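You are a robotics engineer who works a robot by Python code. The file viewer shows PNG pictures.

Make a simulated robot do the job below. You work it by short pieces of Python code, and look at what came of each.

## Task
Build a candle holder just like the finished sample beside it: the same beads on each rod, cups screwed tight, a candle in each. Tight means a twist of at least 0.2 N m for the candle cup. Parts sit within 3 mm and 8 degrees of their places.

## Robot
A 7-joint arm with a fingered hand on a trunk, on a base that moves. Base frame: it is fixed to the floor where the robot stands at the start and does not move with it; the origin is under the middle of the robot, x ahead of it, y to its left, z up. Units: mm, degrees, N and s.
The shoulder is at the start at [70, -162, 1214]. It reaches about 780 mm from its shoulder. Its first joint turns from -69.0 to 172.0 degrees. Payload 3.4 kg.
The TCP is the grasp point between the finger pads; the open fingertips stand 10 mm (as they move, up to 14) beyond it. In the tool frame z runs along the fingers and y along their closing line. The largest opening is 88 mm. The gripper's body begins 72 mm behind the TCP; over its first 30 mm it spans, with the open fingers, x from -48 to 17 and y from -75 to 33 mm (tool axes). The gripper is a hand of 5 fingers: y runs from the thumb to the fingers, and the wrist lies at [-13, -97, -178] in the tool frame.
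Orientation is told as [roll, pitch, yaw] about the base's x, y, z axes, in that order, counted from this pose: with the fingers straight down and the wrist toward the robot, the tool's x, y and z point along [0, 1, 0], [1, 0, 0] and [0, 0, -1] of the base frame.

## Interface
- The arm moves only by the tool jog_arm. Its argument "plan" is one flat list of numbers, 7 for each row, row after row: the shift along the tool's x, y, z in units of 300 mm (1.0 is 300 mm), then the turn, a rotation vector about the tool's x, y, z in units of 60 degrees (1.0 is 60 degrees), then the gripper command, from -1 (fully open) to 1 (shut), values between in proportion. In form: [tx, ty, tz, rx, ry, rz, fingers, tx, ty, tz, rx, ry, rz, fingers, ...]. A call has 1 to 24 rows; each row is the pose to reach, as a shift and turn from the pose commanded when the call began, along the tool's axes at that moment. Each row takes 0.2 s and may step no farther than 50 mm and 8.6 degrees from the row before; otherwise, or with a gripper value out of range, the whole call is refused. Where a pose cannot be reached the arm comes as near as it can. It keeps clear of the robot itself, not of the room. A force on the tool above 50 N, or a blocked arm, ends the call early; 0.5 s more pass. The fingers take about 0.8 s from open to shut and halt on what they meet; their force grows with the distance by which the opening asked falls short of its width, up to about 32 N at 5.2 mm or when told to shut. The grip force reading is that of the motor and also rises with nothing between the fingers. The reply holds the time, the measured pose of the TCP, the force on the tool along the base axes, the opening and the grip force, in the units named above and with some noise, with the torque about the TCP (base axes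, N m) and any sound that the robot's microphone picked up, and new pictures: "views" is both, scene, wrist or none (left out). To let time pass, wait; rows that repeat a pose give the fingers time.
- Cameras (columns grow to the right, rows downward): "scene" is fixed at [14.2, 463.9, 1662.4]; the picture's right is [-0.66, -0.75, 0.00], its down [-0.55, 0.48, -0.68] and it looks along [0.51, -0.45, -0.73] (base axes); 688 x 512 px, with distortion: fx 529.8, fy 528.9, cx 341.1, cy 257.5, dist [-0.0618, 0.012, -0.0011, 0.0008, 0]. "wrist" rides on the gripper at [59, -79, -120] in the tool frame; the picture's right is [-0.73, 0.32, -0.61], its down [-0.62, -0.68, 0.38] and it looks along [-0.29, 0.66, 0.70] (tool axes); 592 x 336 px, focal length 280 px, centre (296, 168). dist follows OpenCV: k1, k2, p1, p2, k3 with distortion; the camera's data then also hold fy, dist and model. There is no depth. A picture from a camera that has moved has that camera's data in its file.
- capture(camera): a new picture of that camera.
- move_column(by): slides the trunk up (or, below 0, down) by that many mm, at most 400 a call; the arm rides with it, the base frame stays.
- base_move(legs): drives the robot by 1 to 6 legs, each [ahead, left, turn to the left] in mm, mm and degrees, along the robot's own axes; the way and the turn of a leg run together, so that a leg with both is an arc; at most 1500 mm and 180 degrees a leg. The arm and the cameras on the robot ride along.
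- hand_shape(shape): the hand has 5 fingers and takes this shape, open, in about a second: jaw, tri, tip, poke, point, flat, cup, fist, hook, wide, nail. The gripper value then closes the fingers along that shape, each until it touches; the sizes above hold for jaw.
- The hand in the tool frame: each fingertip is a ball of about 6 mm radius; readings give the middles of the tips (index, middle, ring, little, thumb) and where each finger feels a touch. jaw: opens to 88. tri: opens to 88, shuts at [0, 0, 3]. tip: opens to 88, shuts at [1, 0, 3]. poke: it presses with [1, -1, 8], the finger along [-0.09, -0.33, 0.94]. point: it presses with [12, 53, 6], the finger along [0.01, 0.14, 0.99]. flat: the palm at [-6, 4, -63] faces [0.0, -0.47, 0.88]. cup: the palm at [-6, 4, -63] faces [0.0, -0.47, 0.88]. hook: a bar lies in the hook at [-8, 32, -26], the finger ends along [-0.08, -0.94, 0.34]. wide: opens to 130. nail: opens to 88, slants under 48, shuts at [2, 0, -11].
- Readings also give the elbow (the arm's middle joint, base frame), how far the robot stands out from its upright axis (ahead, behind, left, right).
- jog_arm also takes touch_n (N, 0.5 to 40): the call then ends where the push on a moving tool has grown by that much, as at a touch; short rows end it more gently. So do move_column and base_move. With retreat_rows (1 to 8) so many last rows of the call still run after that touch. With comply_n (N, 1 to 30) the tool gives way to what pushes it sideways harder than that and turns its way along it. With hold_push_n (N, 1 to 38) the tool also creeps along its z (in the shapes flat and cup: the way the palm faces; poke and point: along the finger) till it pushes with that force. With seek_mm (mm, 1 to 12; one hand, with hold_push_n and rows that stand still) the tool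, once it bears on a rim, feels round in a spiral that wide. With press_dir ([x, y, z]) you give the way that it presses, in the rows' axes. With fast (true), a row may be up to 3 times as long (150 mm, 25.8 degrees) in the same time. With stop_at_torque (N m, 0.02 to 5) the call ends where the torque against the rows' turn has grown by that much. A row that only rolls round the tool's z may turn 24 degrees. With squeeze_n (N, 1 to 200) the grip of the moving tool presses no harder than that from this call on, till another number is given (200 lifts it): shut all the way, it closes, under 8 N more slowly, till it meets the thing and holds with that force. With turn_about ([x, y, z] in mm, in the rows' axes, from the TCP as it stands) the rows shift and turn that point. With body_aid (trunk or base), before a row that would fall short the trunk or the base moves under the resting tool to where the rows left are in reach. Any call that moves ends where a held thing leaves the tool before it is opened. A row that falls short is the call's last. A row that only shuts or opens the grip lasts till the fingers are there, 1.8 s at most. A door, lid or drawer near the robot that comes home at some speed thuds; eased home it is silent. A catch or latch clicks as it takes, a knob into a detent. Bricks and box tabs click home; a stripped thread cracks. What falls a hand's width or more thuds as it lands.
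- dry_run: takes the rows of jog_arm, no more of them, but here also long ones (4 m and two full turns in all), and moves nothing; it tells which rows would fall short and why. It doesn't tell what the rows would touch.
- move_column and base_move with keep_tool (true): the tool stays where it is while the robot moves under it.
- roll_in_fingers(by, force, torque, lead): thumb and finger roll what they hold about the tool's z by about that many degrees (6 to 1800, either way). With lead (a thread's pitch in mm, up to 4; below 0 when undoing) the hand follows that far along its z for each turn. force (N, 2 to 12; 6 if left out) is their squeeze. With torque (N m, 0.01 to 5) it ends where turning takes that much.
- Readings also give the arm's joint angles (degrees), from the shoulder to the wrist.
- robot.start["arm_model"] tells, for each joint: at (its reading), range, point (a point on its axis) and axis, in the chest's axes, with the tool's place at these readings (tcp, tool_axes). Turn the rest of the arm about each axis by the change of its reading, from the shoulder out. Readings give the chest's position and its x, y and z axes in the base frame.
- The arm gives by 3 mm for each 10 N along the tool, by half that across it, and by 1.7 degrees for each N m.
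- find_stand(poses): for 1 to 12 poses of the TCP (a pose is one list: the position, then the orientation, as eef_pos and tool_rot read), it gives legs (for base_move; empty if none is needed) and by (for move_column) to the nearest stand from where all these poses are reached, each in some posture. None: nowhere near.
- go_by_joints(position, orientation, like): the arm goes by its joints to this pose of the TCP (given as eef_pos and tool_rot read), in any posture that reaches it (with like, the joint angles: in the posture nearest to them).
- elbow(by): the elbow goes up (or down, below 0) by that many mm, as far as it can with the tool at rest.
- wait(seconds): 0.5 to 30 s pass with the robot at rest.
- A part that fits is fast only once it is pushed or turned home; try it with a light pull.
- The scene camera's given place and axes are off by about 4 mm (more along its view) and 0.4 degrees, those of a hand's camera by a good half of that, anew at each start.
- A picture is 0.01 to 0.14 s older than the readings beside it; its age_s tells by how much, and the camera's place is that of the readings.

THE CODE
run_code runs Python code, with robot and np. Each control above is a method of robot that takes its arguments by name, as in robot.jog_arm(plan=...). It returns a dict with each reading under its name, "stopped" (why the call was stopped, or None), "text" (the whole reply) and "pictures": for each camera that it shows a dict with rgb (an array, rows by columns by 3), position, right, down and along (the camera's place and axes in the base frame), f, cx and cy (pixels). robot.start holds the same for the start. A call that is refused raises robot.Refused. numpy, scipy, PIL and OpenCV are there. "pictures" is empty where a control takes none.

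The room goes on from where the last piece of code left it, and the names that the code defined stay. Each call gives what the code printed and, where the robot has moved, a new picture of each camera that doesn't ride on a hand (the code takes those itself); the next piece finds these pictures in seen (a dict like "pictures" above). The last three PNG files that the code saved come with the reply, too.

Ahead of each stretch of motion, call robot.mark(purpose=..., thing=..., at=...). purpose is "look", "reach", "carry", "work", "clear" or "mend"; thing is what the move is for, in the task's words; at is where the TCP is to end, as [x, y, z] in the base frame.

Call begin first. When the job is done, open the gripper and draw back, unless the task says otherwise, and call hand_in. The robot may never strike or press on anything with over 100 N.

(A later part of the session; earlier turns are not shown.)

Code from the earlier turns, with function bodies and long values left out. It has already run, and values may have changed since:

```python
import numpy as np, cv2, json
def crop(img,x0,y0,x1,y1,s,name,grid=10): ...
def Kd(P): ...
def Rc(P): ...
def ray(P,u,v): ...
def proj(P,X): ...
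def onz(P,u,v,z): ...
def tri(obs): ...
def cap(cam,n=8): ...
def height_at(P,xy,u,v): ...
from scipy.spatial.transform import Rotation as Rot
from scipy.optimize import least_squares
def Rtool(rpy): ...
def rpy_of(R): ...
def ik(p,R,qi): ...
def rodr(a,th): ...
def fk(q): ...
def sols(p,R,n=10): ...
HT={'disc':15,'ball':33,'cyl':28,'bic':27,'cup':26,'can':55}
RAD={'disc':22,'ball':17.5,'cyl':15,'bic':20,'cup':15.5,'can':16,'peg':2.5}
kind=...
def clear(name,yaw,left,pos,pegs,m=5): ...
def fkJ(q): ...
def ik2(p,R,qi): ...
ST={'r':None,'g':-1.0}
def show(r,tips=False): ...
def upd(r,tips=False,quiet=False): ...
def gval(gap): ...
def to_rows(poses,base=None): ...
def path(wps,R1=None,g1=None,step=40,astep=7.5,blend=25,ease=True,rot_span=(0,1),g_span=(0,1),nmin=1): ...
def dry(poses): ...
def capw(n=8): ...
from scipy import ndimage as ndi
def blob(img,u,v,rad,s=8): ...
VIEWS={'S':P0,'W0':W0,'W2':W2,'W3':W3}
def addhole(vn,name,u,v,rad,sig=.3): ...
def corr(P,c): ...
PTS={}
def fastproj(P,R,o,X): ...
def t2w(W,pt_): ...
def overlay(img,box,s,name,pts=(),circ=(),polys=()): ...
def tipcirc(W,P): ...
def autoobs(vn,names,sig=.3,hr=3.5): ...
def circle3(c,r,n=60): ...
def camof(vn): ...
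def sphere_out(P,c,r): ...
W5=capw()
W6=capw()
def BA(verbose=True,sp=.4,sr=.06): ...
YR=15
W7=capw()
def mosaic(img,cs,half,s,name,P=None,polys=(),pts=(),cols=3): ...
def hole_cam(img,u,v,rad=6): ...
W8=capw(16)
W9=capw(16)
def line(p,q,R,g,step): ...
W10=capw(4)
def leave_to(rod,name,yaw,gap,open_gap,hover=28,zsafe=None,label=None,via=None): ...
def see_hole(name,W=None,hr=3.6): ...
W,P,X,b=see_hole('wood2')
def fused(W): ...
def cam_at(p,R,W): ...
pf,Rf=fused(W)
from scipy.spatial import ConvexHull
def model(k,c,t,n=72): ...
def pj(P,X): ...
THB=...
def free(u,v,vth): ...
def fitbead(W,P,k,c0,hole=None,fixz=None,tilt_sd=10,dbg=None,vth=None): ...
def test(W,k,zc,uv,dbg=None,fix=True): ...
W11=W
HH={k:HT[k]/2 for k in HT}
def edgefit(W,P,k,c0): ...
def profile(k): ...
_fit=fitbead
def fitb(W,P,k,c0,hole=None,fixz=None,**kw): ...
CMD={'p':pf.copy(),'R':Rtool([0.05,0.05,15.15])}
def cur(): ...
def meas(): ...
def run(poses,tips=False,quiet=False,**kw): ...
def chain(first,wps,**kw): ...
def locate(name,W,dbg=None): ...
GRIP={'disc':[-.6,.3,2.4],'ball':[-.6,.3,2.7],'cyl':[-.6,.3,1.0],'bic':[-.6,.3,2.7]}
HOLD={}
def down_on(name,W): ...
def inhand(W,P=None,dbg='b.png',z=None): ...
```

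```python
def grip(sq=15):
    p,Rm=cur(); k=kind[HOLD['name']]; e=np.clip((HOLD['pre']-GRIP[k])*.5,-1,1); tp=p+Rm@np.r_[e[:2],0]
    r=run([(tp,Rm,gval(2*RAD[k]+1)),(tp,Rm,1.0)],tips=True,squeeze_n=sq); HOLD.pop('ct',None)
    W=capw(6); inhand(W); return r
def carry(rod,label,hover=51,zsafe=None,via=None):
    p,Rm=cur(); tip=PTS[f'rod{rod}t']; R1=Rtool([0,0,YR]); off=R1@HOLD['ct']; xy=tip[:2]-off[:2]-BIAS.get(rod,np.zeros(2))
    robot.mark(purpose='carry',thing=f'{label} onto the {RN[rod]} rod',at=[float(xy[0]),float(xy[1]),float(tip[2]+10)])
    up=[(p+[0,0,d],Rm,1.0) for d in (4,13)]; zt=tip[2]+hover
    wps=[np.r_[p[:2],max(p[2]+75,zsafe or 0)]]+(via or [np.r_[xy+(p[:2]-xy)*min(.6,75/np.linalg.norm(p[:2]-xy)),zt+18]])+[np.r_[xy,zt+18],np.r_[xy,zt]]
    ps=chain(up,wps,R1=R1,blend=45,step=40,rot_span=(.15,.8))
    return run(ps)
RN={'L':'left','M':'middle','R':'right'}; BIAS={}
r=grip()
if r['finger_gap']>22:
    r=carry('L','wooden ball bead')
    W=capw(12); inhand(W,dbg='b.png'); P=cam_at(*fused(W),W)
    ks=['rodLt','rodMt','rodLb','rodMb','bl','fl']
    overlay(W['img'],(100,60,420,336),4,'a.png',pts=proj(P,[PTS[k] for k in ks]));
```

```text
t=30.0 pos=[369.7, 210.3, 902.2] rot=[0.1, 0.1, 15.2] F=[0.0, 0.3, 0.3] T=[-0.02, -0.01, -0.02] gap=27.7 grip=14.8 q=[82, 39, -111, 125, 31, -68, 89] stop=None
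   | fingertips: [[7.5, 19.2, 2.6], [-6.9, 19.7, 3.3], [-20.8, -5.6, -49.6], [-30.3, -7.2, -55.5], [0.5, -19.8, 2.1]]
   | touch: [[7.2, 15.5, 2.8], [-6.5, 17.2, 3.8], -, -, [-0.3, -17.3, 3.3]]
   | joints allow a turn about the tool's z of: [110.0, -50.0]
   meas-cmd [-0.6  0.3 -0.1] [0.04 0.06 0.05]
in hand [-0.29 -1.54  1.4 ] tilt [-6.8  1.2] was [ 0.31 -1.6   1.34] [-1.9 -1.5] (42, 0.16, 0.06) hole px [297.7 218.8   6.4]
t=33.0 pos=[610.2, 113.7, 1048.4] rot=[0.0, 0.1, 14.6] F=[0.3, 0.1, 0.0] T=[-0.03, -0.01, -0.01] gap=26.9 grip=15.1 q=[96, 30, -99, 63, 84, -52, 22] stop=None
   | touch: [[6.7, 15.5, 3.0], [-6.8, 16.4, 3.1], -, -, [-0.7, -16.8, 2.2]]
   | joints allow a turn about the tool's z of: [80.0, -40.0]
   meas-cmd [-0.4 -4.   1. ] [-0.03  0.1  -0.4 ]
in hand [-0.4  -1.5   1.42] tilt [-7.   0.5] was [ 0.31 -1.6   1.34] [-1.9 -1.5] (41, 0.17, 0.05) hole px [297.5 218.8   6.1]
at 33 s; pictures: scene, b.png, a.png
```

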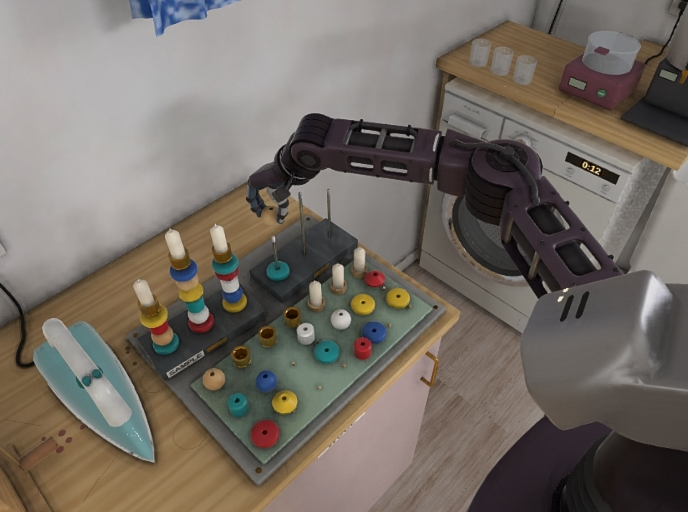

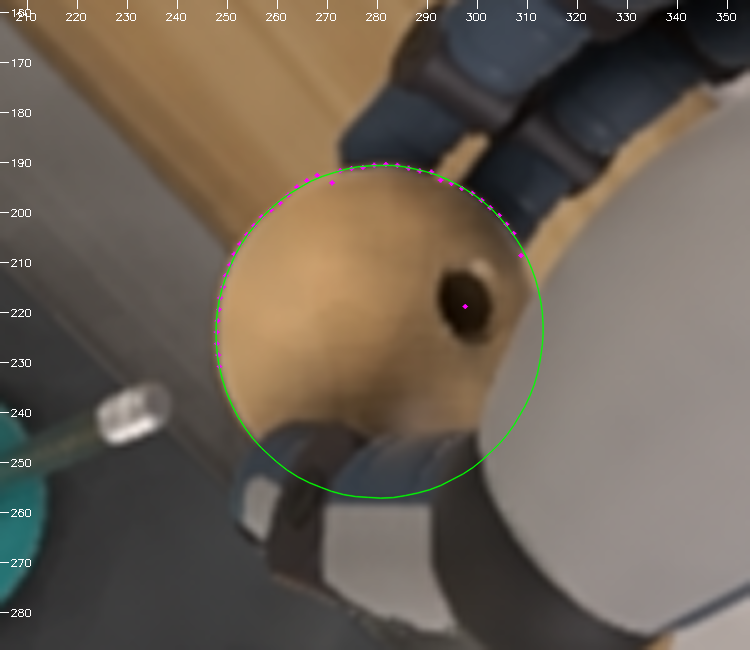

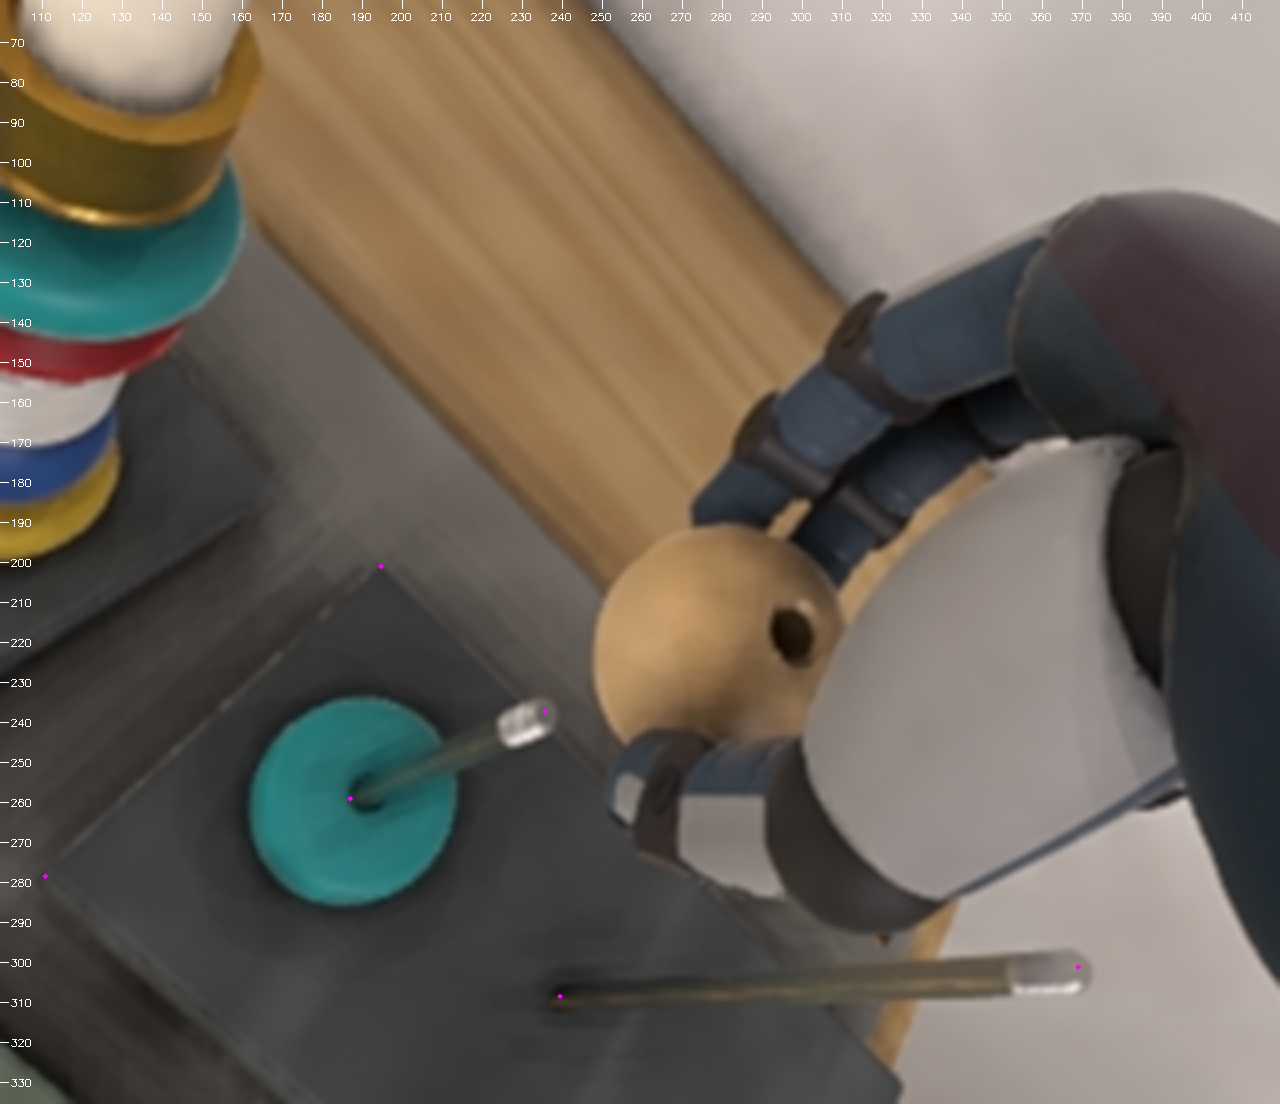

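```python
HAND=np.array([(268,178),(283,158),(318,126),(365,103),(420,103),(600,148),(600,340),(428,340),(396,265),(336,292),(320,302),(255,292),(245,268),(245,238)],np.float32)
STACK={'L':14.,'M':0.,'R':0.}
def rodfit(W,rods,occl=None,dbg=None,verbose=True):
    pf,Rf=fused(W); P0_=cam_at(pf,Rf,W); img=cv2.GaussianBlur(W['img'].astype(np.float32),(0,0),.5); x=np.zeros(6)
    def cam(x): return cam_at(pf+x[:3],Rot.from_rotvec(np.radians(x[3:])).as_matrix()@Rf,W)
    def ok(uv): return all(2<u<589 and 2<v<333 and cv2.pointPolygonTest(HAND,(float(u),float(v)),True)<-1 and (occl is None or cv2.pointPolygonTest(occl,(float(u),float(v)),True)<-1.5) for u,v in uv)
    samp=lambda uv: np.stack([ndi.map_coordinates(img[:,:,ch],[uv[...,1],uv[...,0]],order=1) for ch in range(3)],-1)
    for it,rg in enumerate((3.,1.5)):
        P=cam(x); M=[]
        for rd in rods:
            t=PTS[f'rod{rd}t']; d=t[:2]-P['position'][:2]; d/=np.linalg.norm(d); side=np.array([-d[1],d[0],0]); fw=np.r_[d,0]
            for z in np.arange(t[2]-5,898+STACK[rd]+8,-8):
                if not ok(pj(P,[[*t[:2],z+a]+side*b for a in(-3,3) for b in(-3.5,3.5)])): continue
                ds=np.arange(-3-rg-1,3+rg+1.01,.1); X=np.r_[t[:2],z]+ds[None,:,None]*side+np.linspace(-3,3,7)[:,None,None]*np.array([0,0,1.])
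                col=samp(pj(P,X.reshape(-1,3)).reshape(7,-1,2)).mean(0); gr=np.linalg.norm(col[6:]-col[:-6],axis=1); dd=ds[3:-3]
                sc=np.sqrt(gr[60:]*gr[:-60]); i=sc.argmax()
                if sc[i]<3.5 or i in(0,len(sc)-1): continue
                def pk(j):
                    lo,hi=max(0,j-6),min(len(gr),j+7); w_=np.clip(gr[lo:hi]-.6*gr[lo:hi].max(),0,None); return dd[lo:hi]@w_/w_.sum()
                a,b=pk(i),pk(i+60); c=np.r_[t[:2],z]+side*(a+b)/2; q=pj(P,[c,c+[0,0,1]]); n=np.array([-(q[1]-q[0])[1],(q[1]-q[0])[0]]); n/=np.linalg.norm(n)
                M.append((np.r_[t[:2],z],q[0],n,.35+3/sc[i]+abs(b-a-6),rd,b-a))
            far=t+fw*2.9
            if ok(pj(P,[far+[0,0,3],far-[0,0,3]])):
                ds=np.arange(-rg-1,rg+1.01,.1); X=far+ds[None,:,None]*np.array([0,0,1.])+np.linspace(-.8,.8,5)[:,None,None]*side
                col=samp(pj(P,X.reshape(-1,3)).reshape(5,-1,2)).mean(0); gr=np.linalg.norm(col[8:]-col[:-8],axis=1); i=gr.argmax()
                if gr[i]>6 and 0<i<len(gr)-1:
                    c=far+[0,0,ds[4:-4][i]]; q=pj(P,[c,c+[0,0,1]]); n=q[1]-q[0]; n/=np.linalg.norm(n); M.append((far,q[0],n,.4,rd+'t',0))
        XX=np.array([m[0] for m in M]); Q=np.array([m[1] for m in M]); N=np.array([m[2] for m in M]); sg=np.array([m[3] for m in M])
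        f=lambda y: np.r_[((pj(cam(y),XX)-Q)*N).sum(1)/sg,y[:3]/[1.,1.,.7],y[3:]/.08]
        s=least_squares(f,x,loss='soft_l1'); x=s.x
    res=f(x)[:len(M)]*sg; sd=np.sqrt(np.diag(np.linalg.inv(s.jac.T@s.jac)))
    if verbose: print('rodfit shift',x.round(2),'sd',sd[:3].round(2),{k:(sum(m[4]==k for m in M),round(float(np.mean([r_ for r_,m in zip(res,M) if m[4]==k])),2),round(float(np.mean([m[5] for m in M if m[4]==k])),1)) for k in sorted(set(m[4] for m in M))})
    if dbg: overlay(W['img'],(150,130,470,336),4,dbg,pts=list(Q),polys=[pj(cam(x),circle3(PTS[f'rod{rd}t'],3)) for rd in rods])
    return pf+x[:3],Rot.from_rotvec(np.radians(x[3:])).as_matrix()@Rf
def heldhull(W):
    pf,Rf=fused(W); P=cam_at(pf,Rf,W); X,a=model(kind[HOLD['name']],pf+Rf@HOLD['ct'],(0,0)); uv=pj(P,X); return uv[ConvexHull(uv).vertices].astype(np.float32)
W12=W
pv,Rv=rodfit(W12,'LM',heldhull(W12),'a.png'); print(pv.round(2))
STACK['L']=0
dh=None
for nm,Wk in (('W7',W7),('W8',W8),('W9',W9),('W10',W10)):
    pf,Rf=fused(Wk); X,a=model('disc',pf+Rf@[-2,1,3],(0,0)); uv=pj(cam_at(pf,Rf,Wk),X)
    pk,Rk=rodfit(Wk,'LM',uv[ConvexHull(uv).vertices].astype(np.float32)); Pk=cam_at(pk,Rk,Wk)
    b=blob(Wk['img'],290,221,5.6) if nm!='W10' else (289,220)
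    print(nm,'hole - rod',(onz(Pk,b[0],b[1],Pk['position'][2]+PTS['teald1'][2]-camof('W5')['position'][2])-PTS['rodLt']).round(2))
STACK['L']=14
```

```text
rodfit shift [ 0.67  0.21 -0.05  0.   -0.   -0.02] sd [0.37 0.29 0.42] {'L': (9, -0.08, 6.0), 'Lt': (1, 0.59, 0.0), 'M': (14, 0.27, 5.8), 'Mt': (1, -0.22, 0.0)}
[ 610.98  114.89 1047.93]
rodfit shift [-0.99  0.17  0.59  0.01  0.01 -0.02] sd [0.4  0.36 0.45] {'L': (10, -0.86, 5.8), 'M': (19, 0.21, 5.8), 'Mt': (1, 0.1, 0.0)}
W7 hole - rod [ 1.85  1.87 56.15]
rodfit shift [-1.25  1.82  0.01  0.02 -0.   -0.02] sd [1.05 1.1  0.7 ] {'L': (3, -1.07, 5.8), 'M': (15, 0.21, 5.8)}
W8 hole - rod [-2.88  1.2  18.16]
rodfit shift [-2.35  3.64  0.    0.02 -0.01 -0.02] sd [0.87 0.89 0.7 ] {'L': (4, -0.76, 5.8), 'M': (14, 0.16, 5.7)}
W9 hole - rod [-2.04  1.89  5.49]
rodfit shift [-0.29 -0.27  0.   -0.    0.   -0.  ] sd [0.73 0.79 0.7 ] {'M': (7, 0.06, 5.7)}
W10 hole - rod [  1.23  -1.21 -47.27]
at 33 s; pictures: a.png
```

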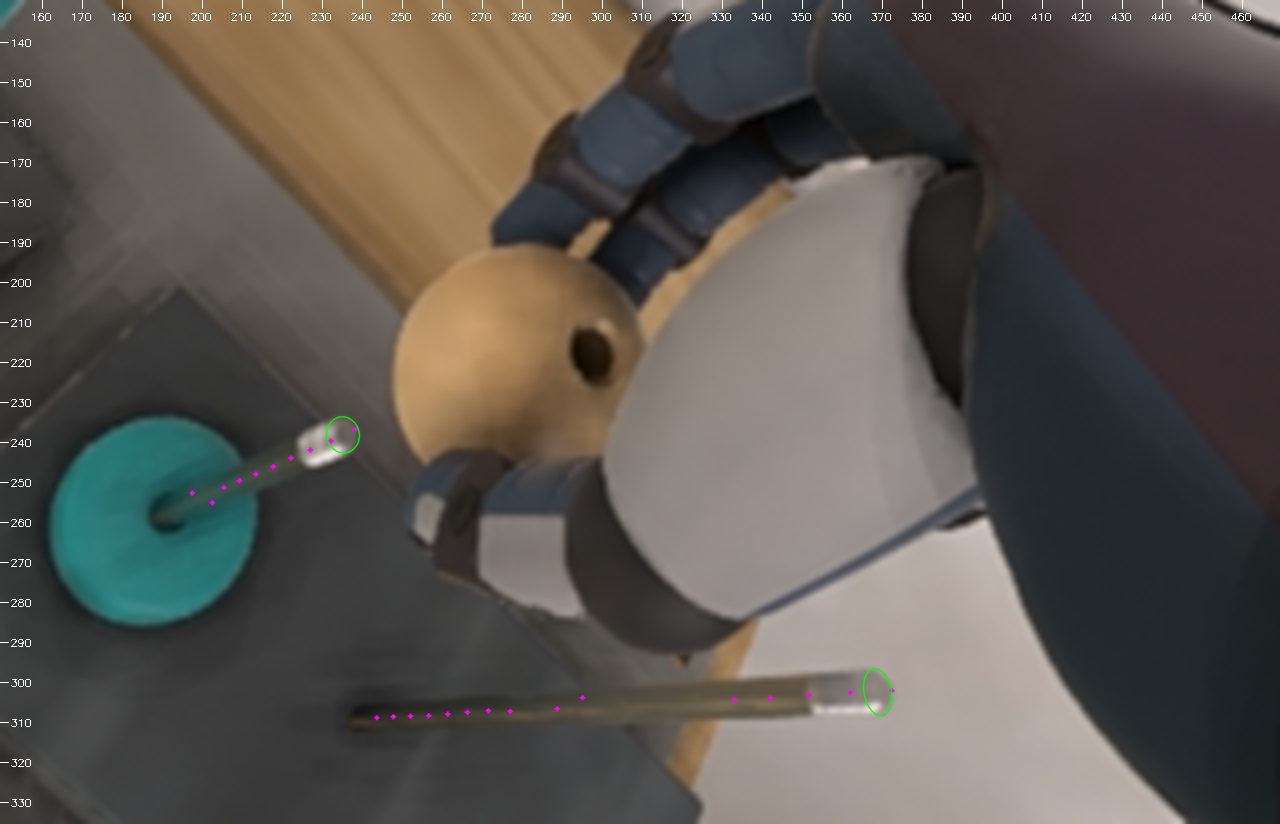

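```python
def upright(Rbase):
    tt=HOLD['tt']-.7*HOLD['pre_t']; tt=np.r_[tt[:2],0]
    if kind[HOLD['name']] in('disc',): tt=tt*.5
    return Rbase@Rot.from_rotvec(np.radians(-tt)).as_matrix()
def thread(rod,W,pv,Rv,depth=None,touch=2.5):
    k=kind[HOLD['name']]; p,Rm=cur(); tip=PTS[f'rod{rod}t']; ct=HOLD['ct']; h=HT[k]/2
    R1=upright(Rtool([0,0,YR])); dR=R1@Rm.T
    if np.degrees(Rot.from_matrix(dR).magnitude())<1.2: R1=Rm; dR=np.eye(3)
    # where the bead's lower mouth would be after the turn, with the TCP where it is
    tt=HOLD['tt']-.7*HOLD['pre_t']; ax_=Rot.from_rotvec(np.radians(np.r_[tt[:2],0])).apply([0,0,1.])
    mouth=pv+dR@Rv@(ct+ax_*h); d=tip-mouth; print('mouth to tip',d.round(2),'turn',np.degrees(Rot.from_matrix(dR).as_rotvec()).round(1))
    c=p+d; HOLD['contact']=c.copy(); HOLD['rod']=rod
    robot.mark(purpose='work',thing=f'thread the bead on the {RN[rod]} rod',at=[float(c[0]),float(c[1]),float(c[2]-30)])
    Rh=Rm@Rot.from_rotvec(Rot.from_matrix(Rm.T@R1).as_rotvec()*.5).as_matrix()
    ps=[(p+np.r_[d[:2]*.6,d[2]*.15],Rh,1.),(p+np.r_[d[:2],d[2]*.35],R1,1.)]+[(c+[0,0,z],R1,1.) for z in (max(9,-d[2]*.42),6,3,1.5,0,-1.5,-3,-5,-8,-12)]
    return run(ps,touch_n=touch)
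r=thread('L',W12,pv,Rv)
print('contact z',HOLD['contact'][2].round(1))
W=capw(6); S=cap('scene',6); inhand(W)
overlay(S['img'],(235,190,345,300),7,'a.png');
```

```text
mouth to tip [ -0.27   2.95 -33.25] turn [-3.   5.1 -0. ]
t=36.2 pos=[611.3, 119.7, 1003.4] rot=[-1.6, 5.5, 14.6] F=[-0.3, -0.4, 0.4] T=[0.02, -0.01, 0.02] gap=26.9 grip=14.8 q=[92, 25, -99, 55, 85, -54, 18] stop=None
   | touch: [[5.5, 15.6, 3.6], [-7.1, 16.3, 3.0], -, -, [-0.5, -16.8, 1.8]]
   | joints allow a turn about the tool's z of: [70.0, -30.0]
   meas-cmd [ 1.  -0.9  1.2] [ 0.03 -0.22 -0.32]
contact z 1014.2
in hand [-0.73 -1.92  1.48] tilt [-1.2 -1.6] was [ 0.31 -1.6   1.34] [-1.9 -1.5] (42, 0.14, 0.02) hole px [297.5 219.5   6. ]
at 36 s; pictures: scene, b.png, a.png
```

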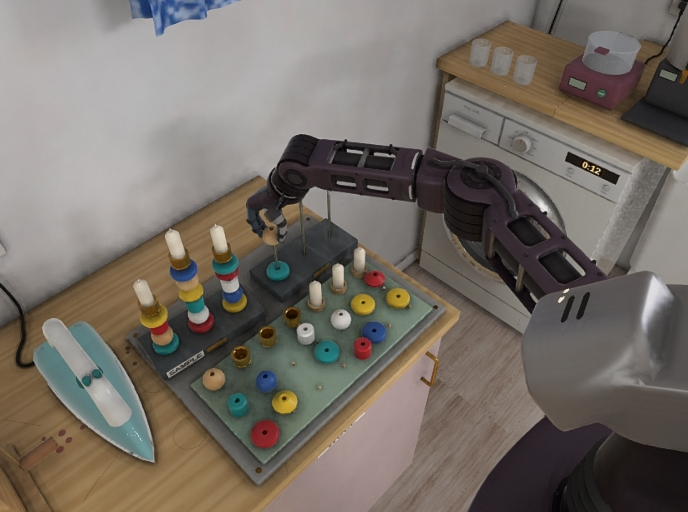

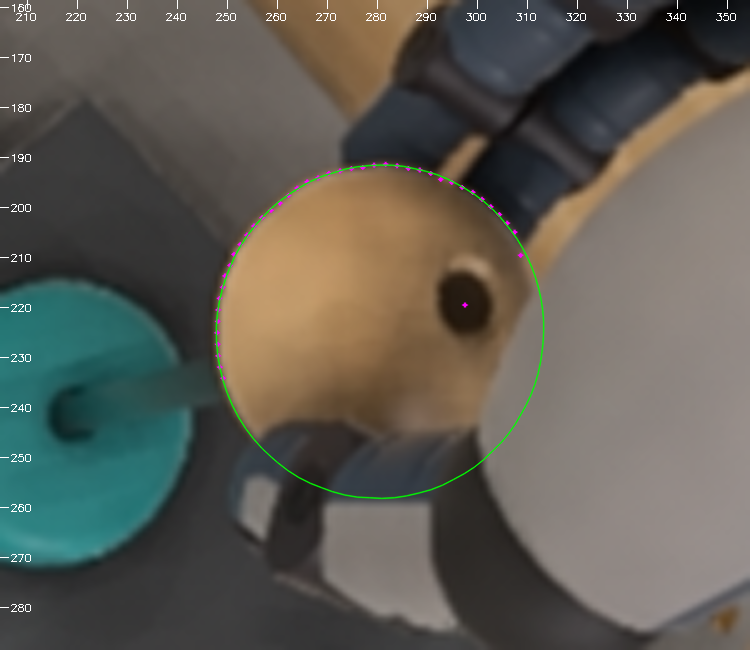

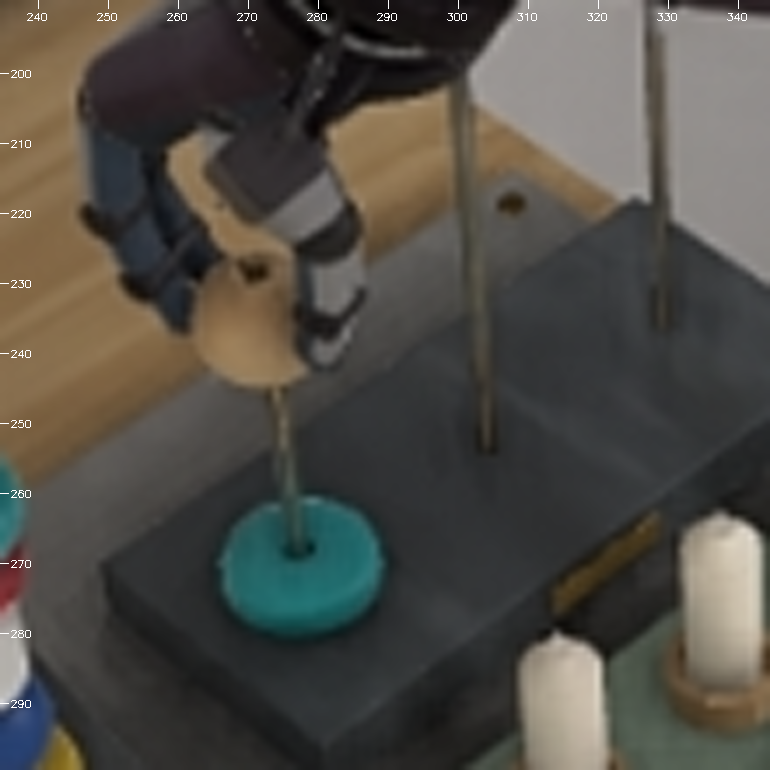

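```python
def slide(rod,maxin=52,touch=6.):
    k=kind[HOLD['name']]; p,Rm=cur(); tip=PTS[f'rod{rod}t']; c=HOLD['contact']
    travel_seat=tip[2]-(898.2+STACK[rod])-1.5      # mouth from tip to the stack
    travel_palm=maxin+HOLD['ct'][2]+HT[k]/2
    z=c[2]-min(travel_seat,travel_palm); print('slide to',round(z,1),'left to fall',round(max(0,travel_seat-travel_palm)+1.5,1))
    if z<p[2]-1: return run(line(p,np.r_[p[:2],z],Rm,1.,5),touch_n=touch)
    return ST['r']
def leave_to(rod,name,yaw,gap,hover=28,zsafe=None,label=None,via=None,tgt=None):
    p,Rm=cur(); tip=PTS[f'rod{rod}t']; b=PTS[name] if tgt is None else tgt; k=kind[HOLD['name']]
    robot.mark(purpose='clear',thing='the part on the rod',at=[float(p[0]),float(p[1]),float(tip[2]+22)])
    go=gval(2*RAD[k]+9)
    r=run([(p,Rm,go),(p,Rm,go)],quiet=True); print('released: gap',r['finger_gap'],[l for l in r['text'].split('\n') if l.split(':')[0] not in KNOWN],r['stopped'])
    STACK[rod]+=HT[k]
    zs=max(tip[2]+45,zsafe or 0)
    robot.mark(purpose='reach',thing=label or name,at=[float(b[0]),float(b[1]),float(b[2]-10)])
    wps=[[p[0],p[1],zs]]+(via or [[p[0]-70,p[1]+(b[1]-p[1])*.15,zs]])+[[b[0],b[1],b[2]+hover+45],[b[0],b[1],b[2]+hover]]
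    ps=path(wps,Rtool([0,0,yaw]),gval(gap),blend=22,step=42,rot_span=(.3,.85),g_span=(.3,.8))
    return run(ps)
KNOWN=['time','eef_pos','tool_rot','wrist_force','ft_torque','finger_gap','grip_force','shape','fingertips','joint angles','elbow','trunk travel left (down, up)','robot x, y, heading','stands out','chest position','chest axes','mean force',"joints allow a turn about the tool's z of"]
r=slide('L')
if r['stopped'] is None:
    r=leave_to('L','redcyl',12,41,label='red cylinder bead')
    W=capw(6); locate('redcyl',W,'b.png'); P=cam_at(*fused(W),W)
    overlay(W['img'],(100,60,420,336),3,'a.png',circ=tipcirc(W,P));
```

```text
slide to 943.7 left to fall 13.8
t=39.1 pos=[610.6, 119.1, 944.3] rot=[-1.6, 5.5, 14.6] F=[-0.2, 0.7, -0.3] T=[0.0, 0.01, 0.0] gap=26.2 grip=14.9 q=[87, 24, -103, 52, 86, -47, 18] stop=None
   | touch: [[5.6, 14.2, 3.6], [-7.1, 16.4, 3.0], -, -, [-0.8, -18.2, 3.1]]
   | joints allow a turn about the tool's z of: [70.0, -20.0]
   meas-cmd [ 0.3 -1.5  0.6] [ 0.03 -0.22 -0.32]
released: gap 45.1 [] None
t=44.2 pos=[374.8, 109.1, 941.5] rot=[0.0, 0.0, 12.0] F=[0.2, -0.4, -0.1] T=[-0.03, 0.0, 0.03] gap=40.6 grip=0.1 q=[88, 59, -110, 130, 37, -61, 76] stop=None
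   | joints allow a turn about the tool's z of: [110.0, -40.0]
   meas-cmd [ 0.2 -1.4  1.5] [-0.  0. -0.]
redcyl centre [374.8 109.9 897.6] map [374.6 110.5 912. ] tilt [ 0.1 -1.4] (70, 0.29, -0.02) tcp [375.  108.6 941.3]
at 44 s; pictures: scene, b.png, a.png
```

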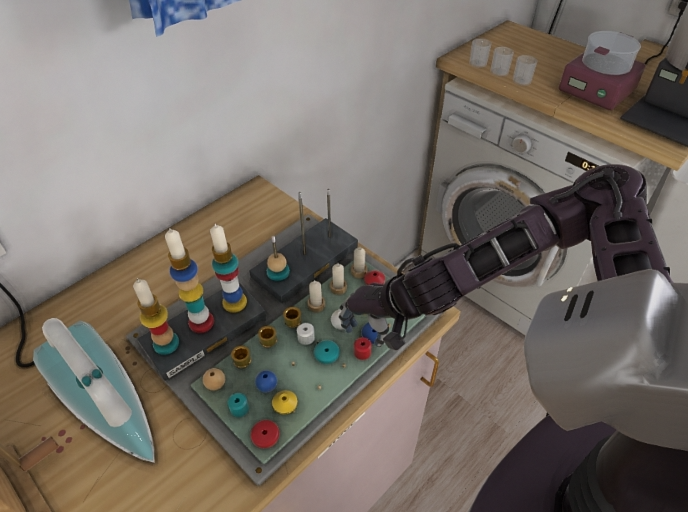

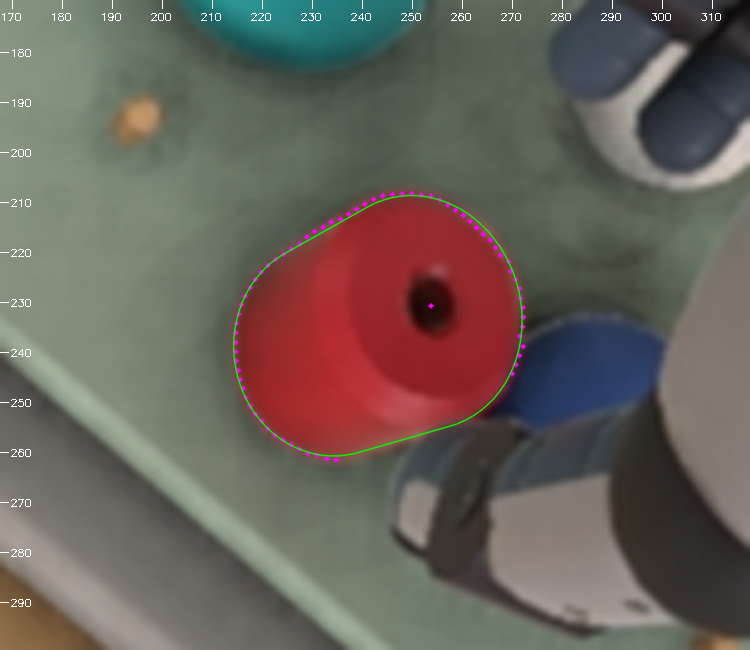

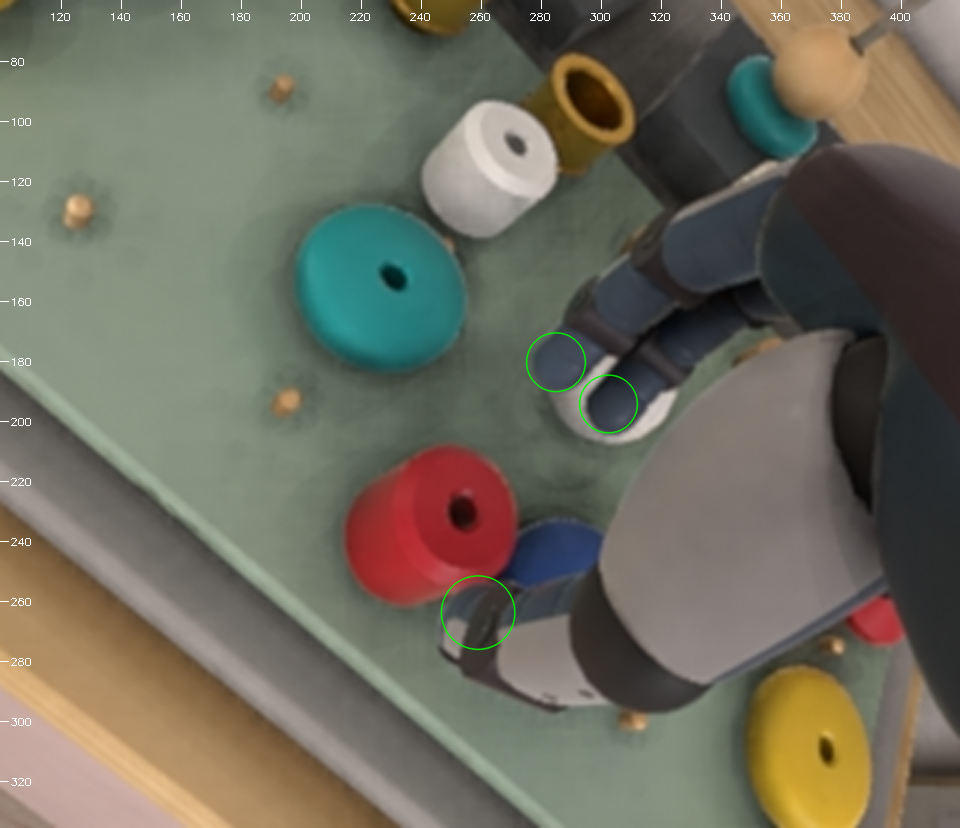

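```python
GRIP['cyl']=[-.6,.3,5.5]
UP=np.array([0,0,1.])
def tiltvec(t): return Rot.from_rotvec(np.radians([t[0],t[1],0])).apply(UP)
def down_on(name,W,dbg=None):
    k=kind[name]; c,t,pf,Rf=locate(name,W); p,Rm=cur()
    delta=(c-Rf@GRIP[k])-pf; print('delta',delta.round(1))
    fr=[(.6,.18),(1,.45),(1,.72),(1,.92),(1,1)]
    ps=[(p+np.r_[delta[:2]*a,delta[2]*b],Rm,ST['g']) for a,b in fr]
    r=run(ps,touch_n=4.)
    W2_=capw(6); c2,t2,pf,Rf=locate(name,W2_,dbg); ct=Rf.T@(c2-pf); print('in tool',ct.round(2))
    HOLD.clear(); HOLD.update(name=name,pre=ct,bias=Rf.T@(tiltvec(t2)-UP),Wpre=W2_)
    return r
def inhand(W,dbg=None):
    k=kind[HOLD['name']]; pf,Rf=fused(W); P0_=cam_at(pf,Rf,W); ct=HOLD.get('ct',HOLD['pre']); c0=pf+Rf@ct
    a0=Rf@HOLD.get('axraw',np.array([0,0,-1.]))
    u,v=proj(P0_,c0+a0*HH[k])[0]; b=blob(W['img'],u,v,5.6); zc=(pf+Rf@np.r_[ct[:2],HOLD['pre'][2]])[2]
    top=onz(P0_,b[0],b[1],zc+HH[k]); c,t,a,q=fitb(W,P0_,k,top-a0*HH[k],b,(zc,.25),dbg=dbg)
    ct=Rf.T@(c-pf); raw=Rf.T@a; axc=raw-.7*HOLD['bias']; axc/=np.linalg.norm(axc)
    if k=='disc': axc=axc+np.array([0,0,-1.]); axc/=np.linalg.norm(axc)
    print('in hand',ct.round(2),'lean xy deg',np.degrees(axc[:2]).round(1),'raw',np.degrees(raw[:2]).round(1),'was',HOLD['pre'].round(2),q,'hole px',np.round(b,1))
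    HOLD.update(ct=ct,ax=axc,axraw=raw)
def upright(Rb):
    a=Rb@HOLD['ax']; v=np.cross(a,UP); return Rot.from_rotvec(v/max(1e-9,np.linalg.norm(v))*np.arcsin(np.linalg.norm(v))).as_matrix()@Rb
def grip(sq=15,dbg=None):
    p,Rm=cur(); k=kind[HOLD['name']]; e=np.clip((HOLD['pre']-GRIP[k])*.5,-1,1); tp=p+Rm@np.r_[e[:2],0]
    r=run([(tp,Rm,gval(2*RAD[k]+1)),(tp,Rm,1.0)],squeeze_n=sq)
    W=capw(6); inhand(W,dbg); return r
def carry(rod,label,hover=51,zsafe=None,via=None):
    p,Rm=cur(); tip=PTS[f'rod{rod}t']; R1=upright(Rtool([0,0,YR])); off=R1@HOLD['ct']; xy=tip[:2]-off[:2]-BIAS.get(rod,np.zeros(2))
    robot.mark(purpose='carry',thing=f'{label} onto the {RN[rod]} rod',at=[float(xy[0]),float(xy[1]),float(tip[2]+10)])
    up=[(p+[0,0,d],Rm,1.0) for d in (4,13)]; zt=tip[2]+hover-off[2]-2.5
    wps=[np.r_[p[:2],max(p[2]+75,zsafe or 0)]]+(via or [np.r_[xy+(p[:2]-xy)*min(.6,75/np.linalg.norm(p[:2]-xy)),zt+18]])+[np.r_[xy,zt+18],np.r_[xy,zt]]
    ps=chain(up,wps,R1=R1,blend=45,step=40,rot_span=(.15,.8))
    return run(ps)
def thread(rod,pv,Rv,touch=2.5):
    k=kind[HOLD['name']]; p,Rm=cur(); tip=PTS[f'rod{rod}t']; ct=HOLD['ct']; h=HT[k]/2
    dR=upright(Rv)@Rv.T
    if np.degrees(Rot.from_matrix(dR).magnitude())<1.5: dR=np.eye(3)
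    R1=dR@Rm
    mouth=pv+dR@Rv@(ct-HOLD['ax']*h); d=tip-mouth; print('mouth to tip',d.round(2),'turn',np.degrees(Rot.from_matrix(dR).as_rotvec()).round(1))
    c=p+d; HOLD['contact']=c.copy(); HOLD['rod']=rod
    robot.mark(purpose='work',thing=f'thread the bead on the {RN[rod]} rod',at=[float(c[0]),float(c[1]),float(c[2]-30)])
    Rh=Rm@Rot.from_rotvec(Rot.from_matrix(Rm.T@R1).as_rotvec()*.5).as_matrix()
    ps=[(p+np.r_[d[:2]*.6,d[2]*.15],Rh,1.),(p+np.r_[d[:2],d[2]*.35],R1,1.)]+[(c+[0,0,z],R1,1.) for z in (max(9,-d[2]*.42),6,3,1.5,0,-1.5,-3,-5,-8,-11)]
    r=run(ps,touch_n=touch); print('depth',round(c[2]-r['eef_pos'][2],1)); return r
BIAS['L']=np.array([0.3,-2.5])
r=down_on('redcyl',W)
if r['stopped'] is None:
    r=grip()
    if r['finger_gap']>15:
        r=carry('L','red cylinder bead')
        W=capw(12); inhand(W,'b.png'); pv,Rv=rodfit(W,'LM',heldhull(W),'a.png')
```

```text
redcyl centre [374.8 109.9 897.6] map [374.6 110.5 912. ] tilt [ 0.1 -1.4] (70, 0.29, -0.02) tcp [375.  108.6 941.3]
delta [ -0.5   1.8 -38.2]
t=46.1 pos=[374.9, 110.9, 902.6] rot=[0.0, 0.1, 12.0] F=[0.1, 0.4, -0.2] T=[0.02, 0.02, -0.06] gap=40.6 grip=0.1 q=[86, 57, -114, 128, 31, -58, 81] stop=None
   | joints allow a turn about the tool's z of: [100.0, -40.0]
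   meas-cmd [ 0.9 -1.4  0.8] [-0.02  0.1  -0.  ]
redcyl centre [375.1 110.2 897.6] map [374.6 110.5 912. ] tilt [-0.1 -1.3] (50, 0.24, -0.07) tcp [374.5 111.2 902.6]
in tool [-1.08  0.34  4.99]
t=47.4 pos=[375.5, 110.3, 902.5] rot=[0.0, 0.0, 12.0] F=[-0.3, 0.0, -0.3] T=[-0.01, -0.01, -0.02] gap=23.7 grip=10.8 q=[86, 57, -114, 127, 32, -58, 80] stop=None
   | touch: [[4.7, 12.8, 3.6], [-4.6, 13.7, 2.6], -, -, [0.8, -15.1, 1.9]]
   | joints allow a turn about the tool's z of: [100.0, -40.0]
   meas-cmd [ 1.4 -1.8  0.7] [-0.  0. -0.]
in hand [-0.76 -2.07  4.94] lean xy deg [ 0.8 -0.4] raw [ 1.1 -1.3] was [-1.08  0.34  4.99] (40, 0.28, 0.01) hole px [292.2 219.9   5.6]
t=50.5 pos=[613.7, 118.3, 1050.1] rot=[0.9, 0.8, 14.6] F=[-0.4, 0.6, -0.2] T=[0.02, 0.01, 0.0] gap=21.1 grip=14.8 q=[98, 29, -101, 60, 88, -52, 20] stop=None
   | touch: [[4.9, 13.2, 3.3], [-5.3, 14.3, 2.6], -, -, [-0.4, -13.7, 2.1]]
   | joints allow a turn about the tool's z of: [80.0, -40.0]
   meas-cmd [ 2.9 -2.4  0.2] [-0.04  0.44 -0.4 ]
in hand [-0.9  -2.01  4.89] lean xy deg [1.5 0.7] raw [ 1.8 -0.2] was [-1.08  0.34  4.99] (38, 0.23, -0.04) hole px [292.5 219.3   5.6]
rodfit shift [ 0.15  0.58 -0.03  0.02 -0.01 -0.03] sd [0.35 0.32 0.43] {'L': (5, -0.18, 6.1), 'Lt': (1, 0.56, 0.0), 'M': (17, 0.49, 5.7), 'Mt': (1, -0.2, 0.0)}
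at 51 s; pictures: scene, b.png, a.png
```

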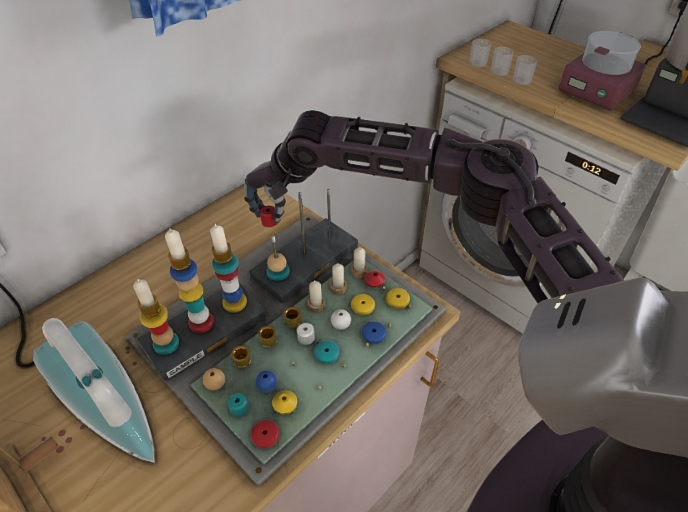

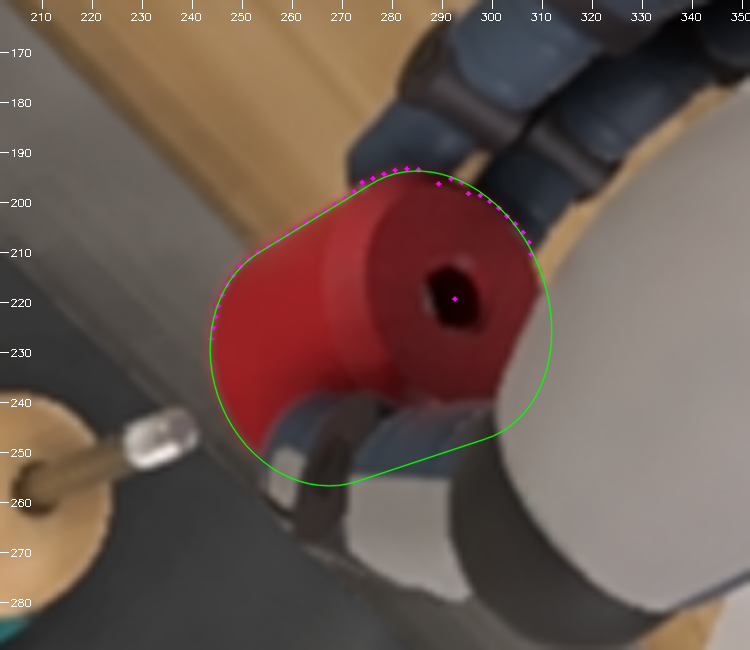

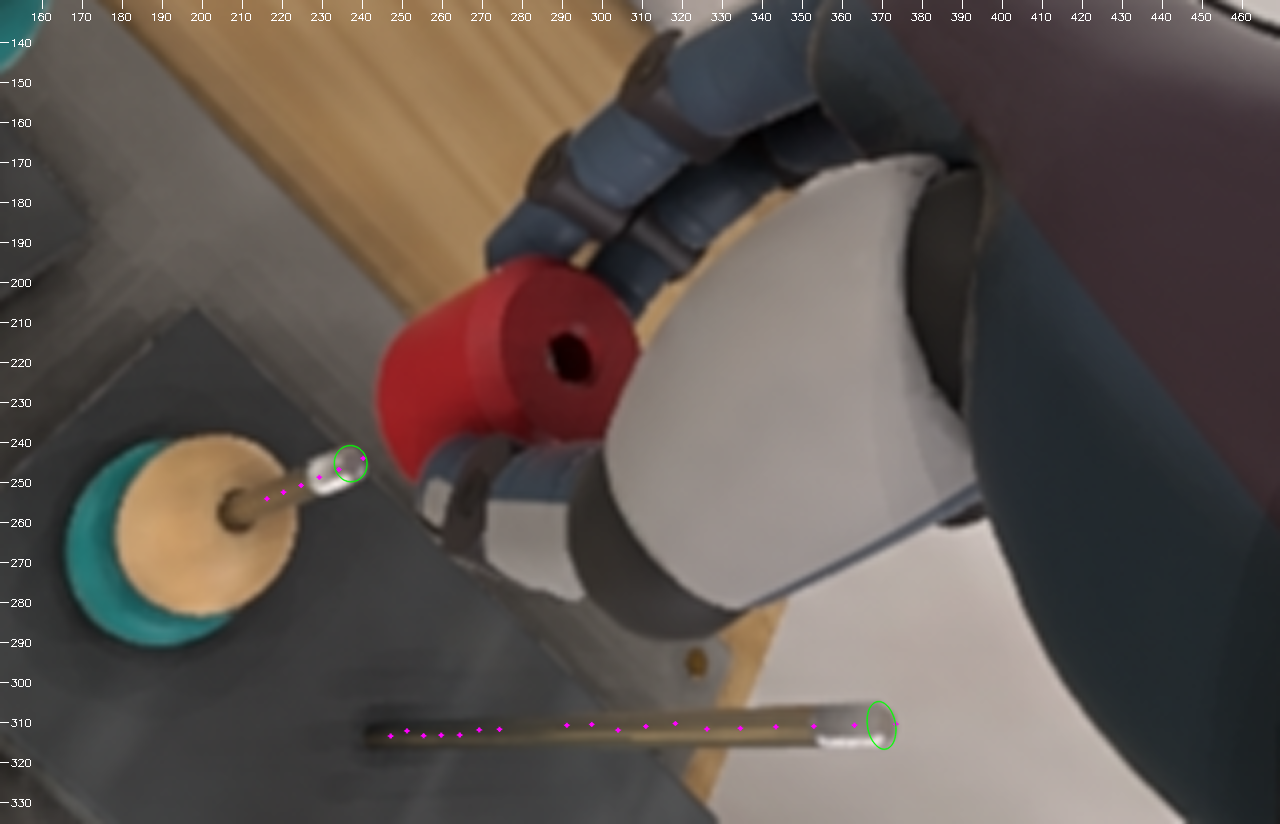

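```python
def place_and_next(rod,pv,Rv,nxt,yaw,gap,label,**kw):
    r=thread(rod,pv,Rv)
    if r['stopped'] is not None: return None
    r=slide(rod)
    if r['stopped'] is not None: return None
    r=leave_to(rod,nxt,yaw,gap,label=label,**kw)
    W=capw(6)
    if kind[nxt] not in('cup','can'): locate(nxt,W)
    P=cam_at(*fused(W),W); overlay(W['img'],(130,90,400,320),3,'a.png',circ=tipcirc(W,P)); return W
W=place_and_next('L',pv,Rv,'yd1',18,56,'yellow disc bead',hover=32)
```

```text
mouth to tip [ -1.96  -0.88 -34.09] turn [ 1.  -1.3 -0. ]
t=54.3 pos=[608.9, 118.9, 1005.2] rot=[1.2, -1.2, 14.8] F=[-0.1, -0.8, -0.3] T=[0.0, 0.0, -0.01] gap=21.1 grip=15.2 q=[93, 31, -102, 64, 83, -46, 24] stop=None
   | touch: [[5.2, 12.9, 3.6], [-4.8, 13.7, 3.3], -, -, [0.1, -14.1, 1.3]]
   | joints allow a turn about the tool's z of: [80.0, -40.0]
   meas-cmd [ 0.1 -0.9  0.4] [-0.19 -0.1  -0.2 ]
depth 10.6
slide to 967.0 left to fall 1.5
t=56.3 pos=[609.3, 116.8, 968.7] rot=[1.3, -1.2, 14.8] F=[0.6, 0.3, -0.9] T=[0.0, -0.04, -0.01] gap=21.1 grip=14.9 q=[90, 30, -104, 63, 82, -41, 25] stop=None
   | touch: [[5.1, 12.4, 3.6], [-5.0, 14.2, 2.8], -, -, [0.5, -13.6, 2.6]]
   | joints allow a turn about the tool's z of: [80.0, -40.0]
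   meas-cmd [ 0.5 -3.   1.7] [-0.09 -0.07 -0.2 ]
released: gap 38.5 [] None
t=60.4 pos=[448.5, 41.7, 927.4] rot=[0.1, 0.0, 17.9] F=[-1.0, 0.1, 0.2] T=[0.01, 0.03, 0.01] gap=54.9 grip=0.0 q=[91, 62, -111, 108, 57, -41, 46] stop=None
   | joints allow a turn about the tool's z of: [130.0, -10.0]
   meas-cmd [-0.6  0.6 -0.4] [ 0.1   0.03 -0.1 ]
yd1 centre [449.4  40.9 889.9] map [449.1  41.1 895.8] tilt [-0.6 -3.3] (74, 0.09, 0.0) tcp [448.4  40.5 927.8]
at 60 s; pictures: scene, a.png
```

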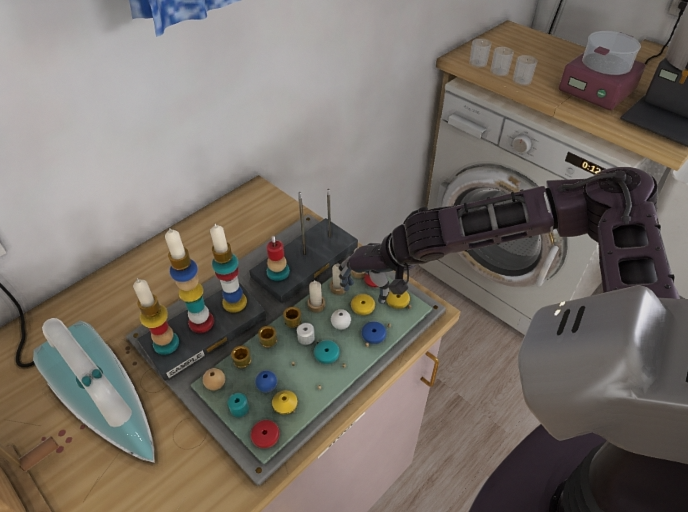

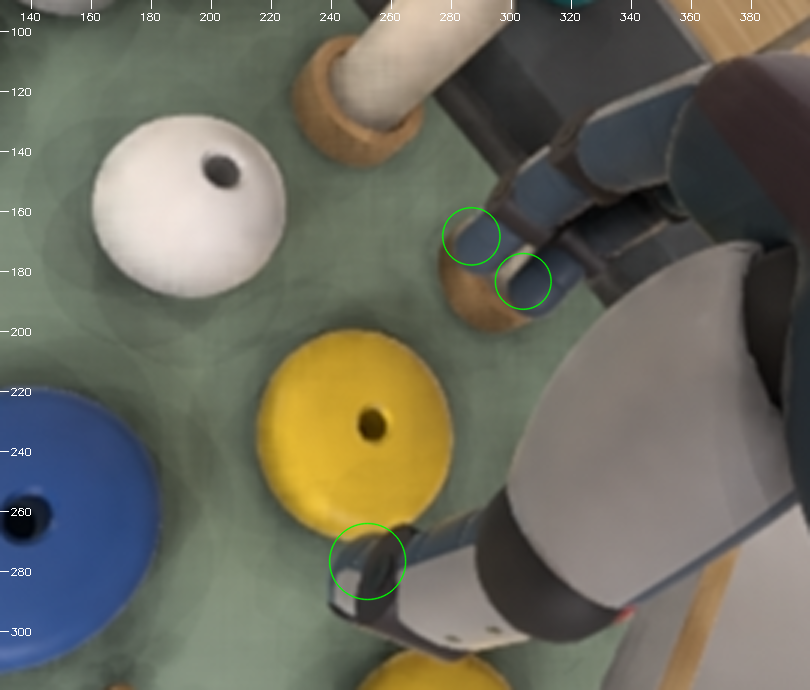

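```python
def fetch(name,W,rod,label,rods,**kw):
    r=down_on(name,W)
    if r['stopped'] is not None and abs(HOLD['pre'][2]-GRIP[kind[name]][2])>2: print('STOPPED EARLY'); return None
    r=grip()
    if r['finger_gap']<2*RAD[kind[name]]-14: print('NO HOLD'); return None
    r=carry(rod,label,**kw)
    W=capw(12); inhand(W); HOLD['Wh']=W
    pv,Rv=rodfit(W,rods,heldhull(W)); P=cam_at(pv,Rv,W)
    X,a=model(kind[name],pv+Rv@HOLD['ct'],np.degrees(np.cross(UP,Rv@HOLD['axraw']))[:2]); uv=pj(P,X); hull=uv[ConvexHull(uv).vertices]
    overlay(W['img'],(190,165,400,336),4,'a.png',polys=[np.vstack([hull,hull[:1]])]+[pj(P,circle3(PTS[f'rod{rd}t'],3)) for rd in rods])
    return pv,Rv
BIAS['L']=np.array([1.2,-2.2])
pr=fetch('yd1',W,'L','yellow disc bead','LM',zsafe=990)
```

```text
yd1 centre [449.4  40.9 889.9] map [449.1  41.1 895.8] tilt [-0.6 -3.3] (74, 0.09, 0.0) tcp [448.4  40.5 927.8]
delta [  0.5   0.9 -35.4]
t=62.3 pos=[449.2, 40.1, 894.4] rot=[0.0, 0.0, 17.9] F=[0.5, -0.3, 1.3] T=[-0.02, -0.02, -0.01] gap=54.9 grip=0.1 q=[87, 60, -113, 105, 52, -37, 49] stop=None
   | joints allow a turn about the tool's z of: [130.0, -10.0]
   meas-cmd [-0.5 -1.8  2.1] [ 0.   0.  -0.1]
yd1 centre [449.   40.9 890. ] map [449.1  41.1 895.8] tilt [ 0.7 -3.5] (59, 0.11, -0.04) tcp [449.1  39.9 894.5]
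in tool [0.99 0.2  4.52]
t=63.6 pos=[450.7, 42.1, 894.5] rot=[0.0, 0.0, 17.9] F=[-1.3, 0.3, 0.9] T=[-0.04, 0.01, -0.02] gap=36.7 grip=8.7 q=[87, 60, -113, 105, 51, -37, 50] stop=None
   | touch: [[5.9, 20.0, 5.4], [-6.4, 20.8, 5.0], -, -, [-0.6, -21.1, 3.8]]
   | joints allow a turn about the tool's z of: [130.0, -10.0]
   meas-cmd [ 1.3 -0.6  2.2] [ 0.   0.  -0.1]
in hand [-0.86 -1.74  4.34] lean xy deg [0.3 0.8] raw [ 0.9 -0.8] was [0.99 0.2  4.52] (46, 0.23, -0.03) hole px [284.1 222.7   5.8]
t=65.8 pos=[496.6, 63.0, 1031.8] rot=[0.3, -0.1, 16.1] F=[-0.7, -0.7, 0.1] T=[0.01, -0.01, -0.01] gap=8.1 grip=0.1 q=[102, 54, -106, 100, 75, -51, 38] stop=stopped in row 9: the held thing left the tool; the commanded pose is now the measured one
   | joints allow a turn about the tool's z of: [100.0, -80.0]
   | heard: thud
   | stopped in row 9: the held thing left the tool; the commanded pose is now the measured one
   meas-cmd [0. 0. 0.] [ 0.03  0.37 -0.28]
in hand [-3.53 -0.71  4.46] lean xy deg [12.3 -0.1] raw [24.3 -2.7] was [0.99 0.2  4.52] (16, 0.38, -0.09) hole px [284.2 222.    7.1]
rodfit shift [ 0.18  1.15  0.16  0.01 -0.    0.01] sd [0.77 0.77 0.58] {'L': (1, -0.41, 5.8), 'Lt': (1, 0.06, 0.0)}
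at 66 s; pictures: scene, a.png
```

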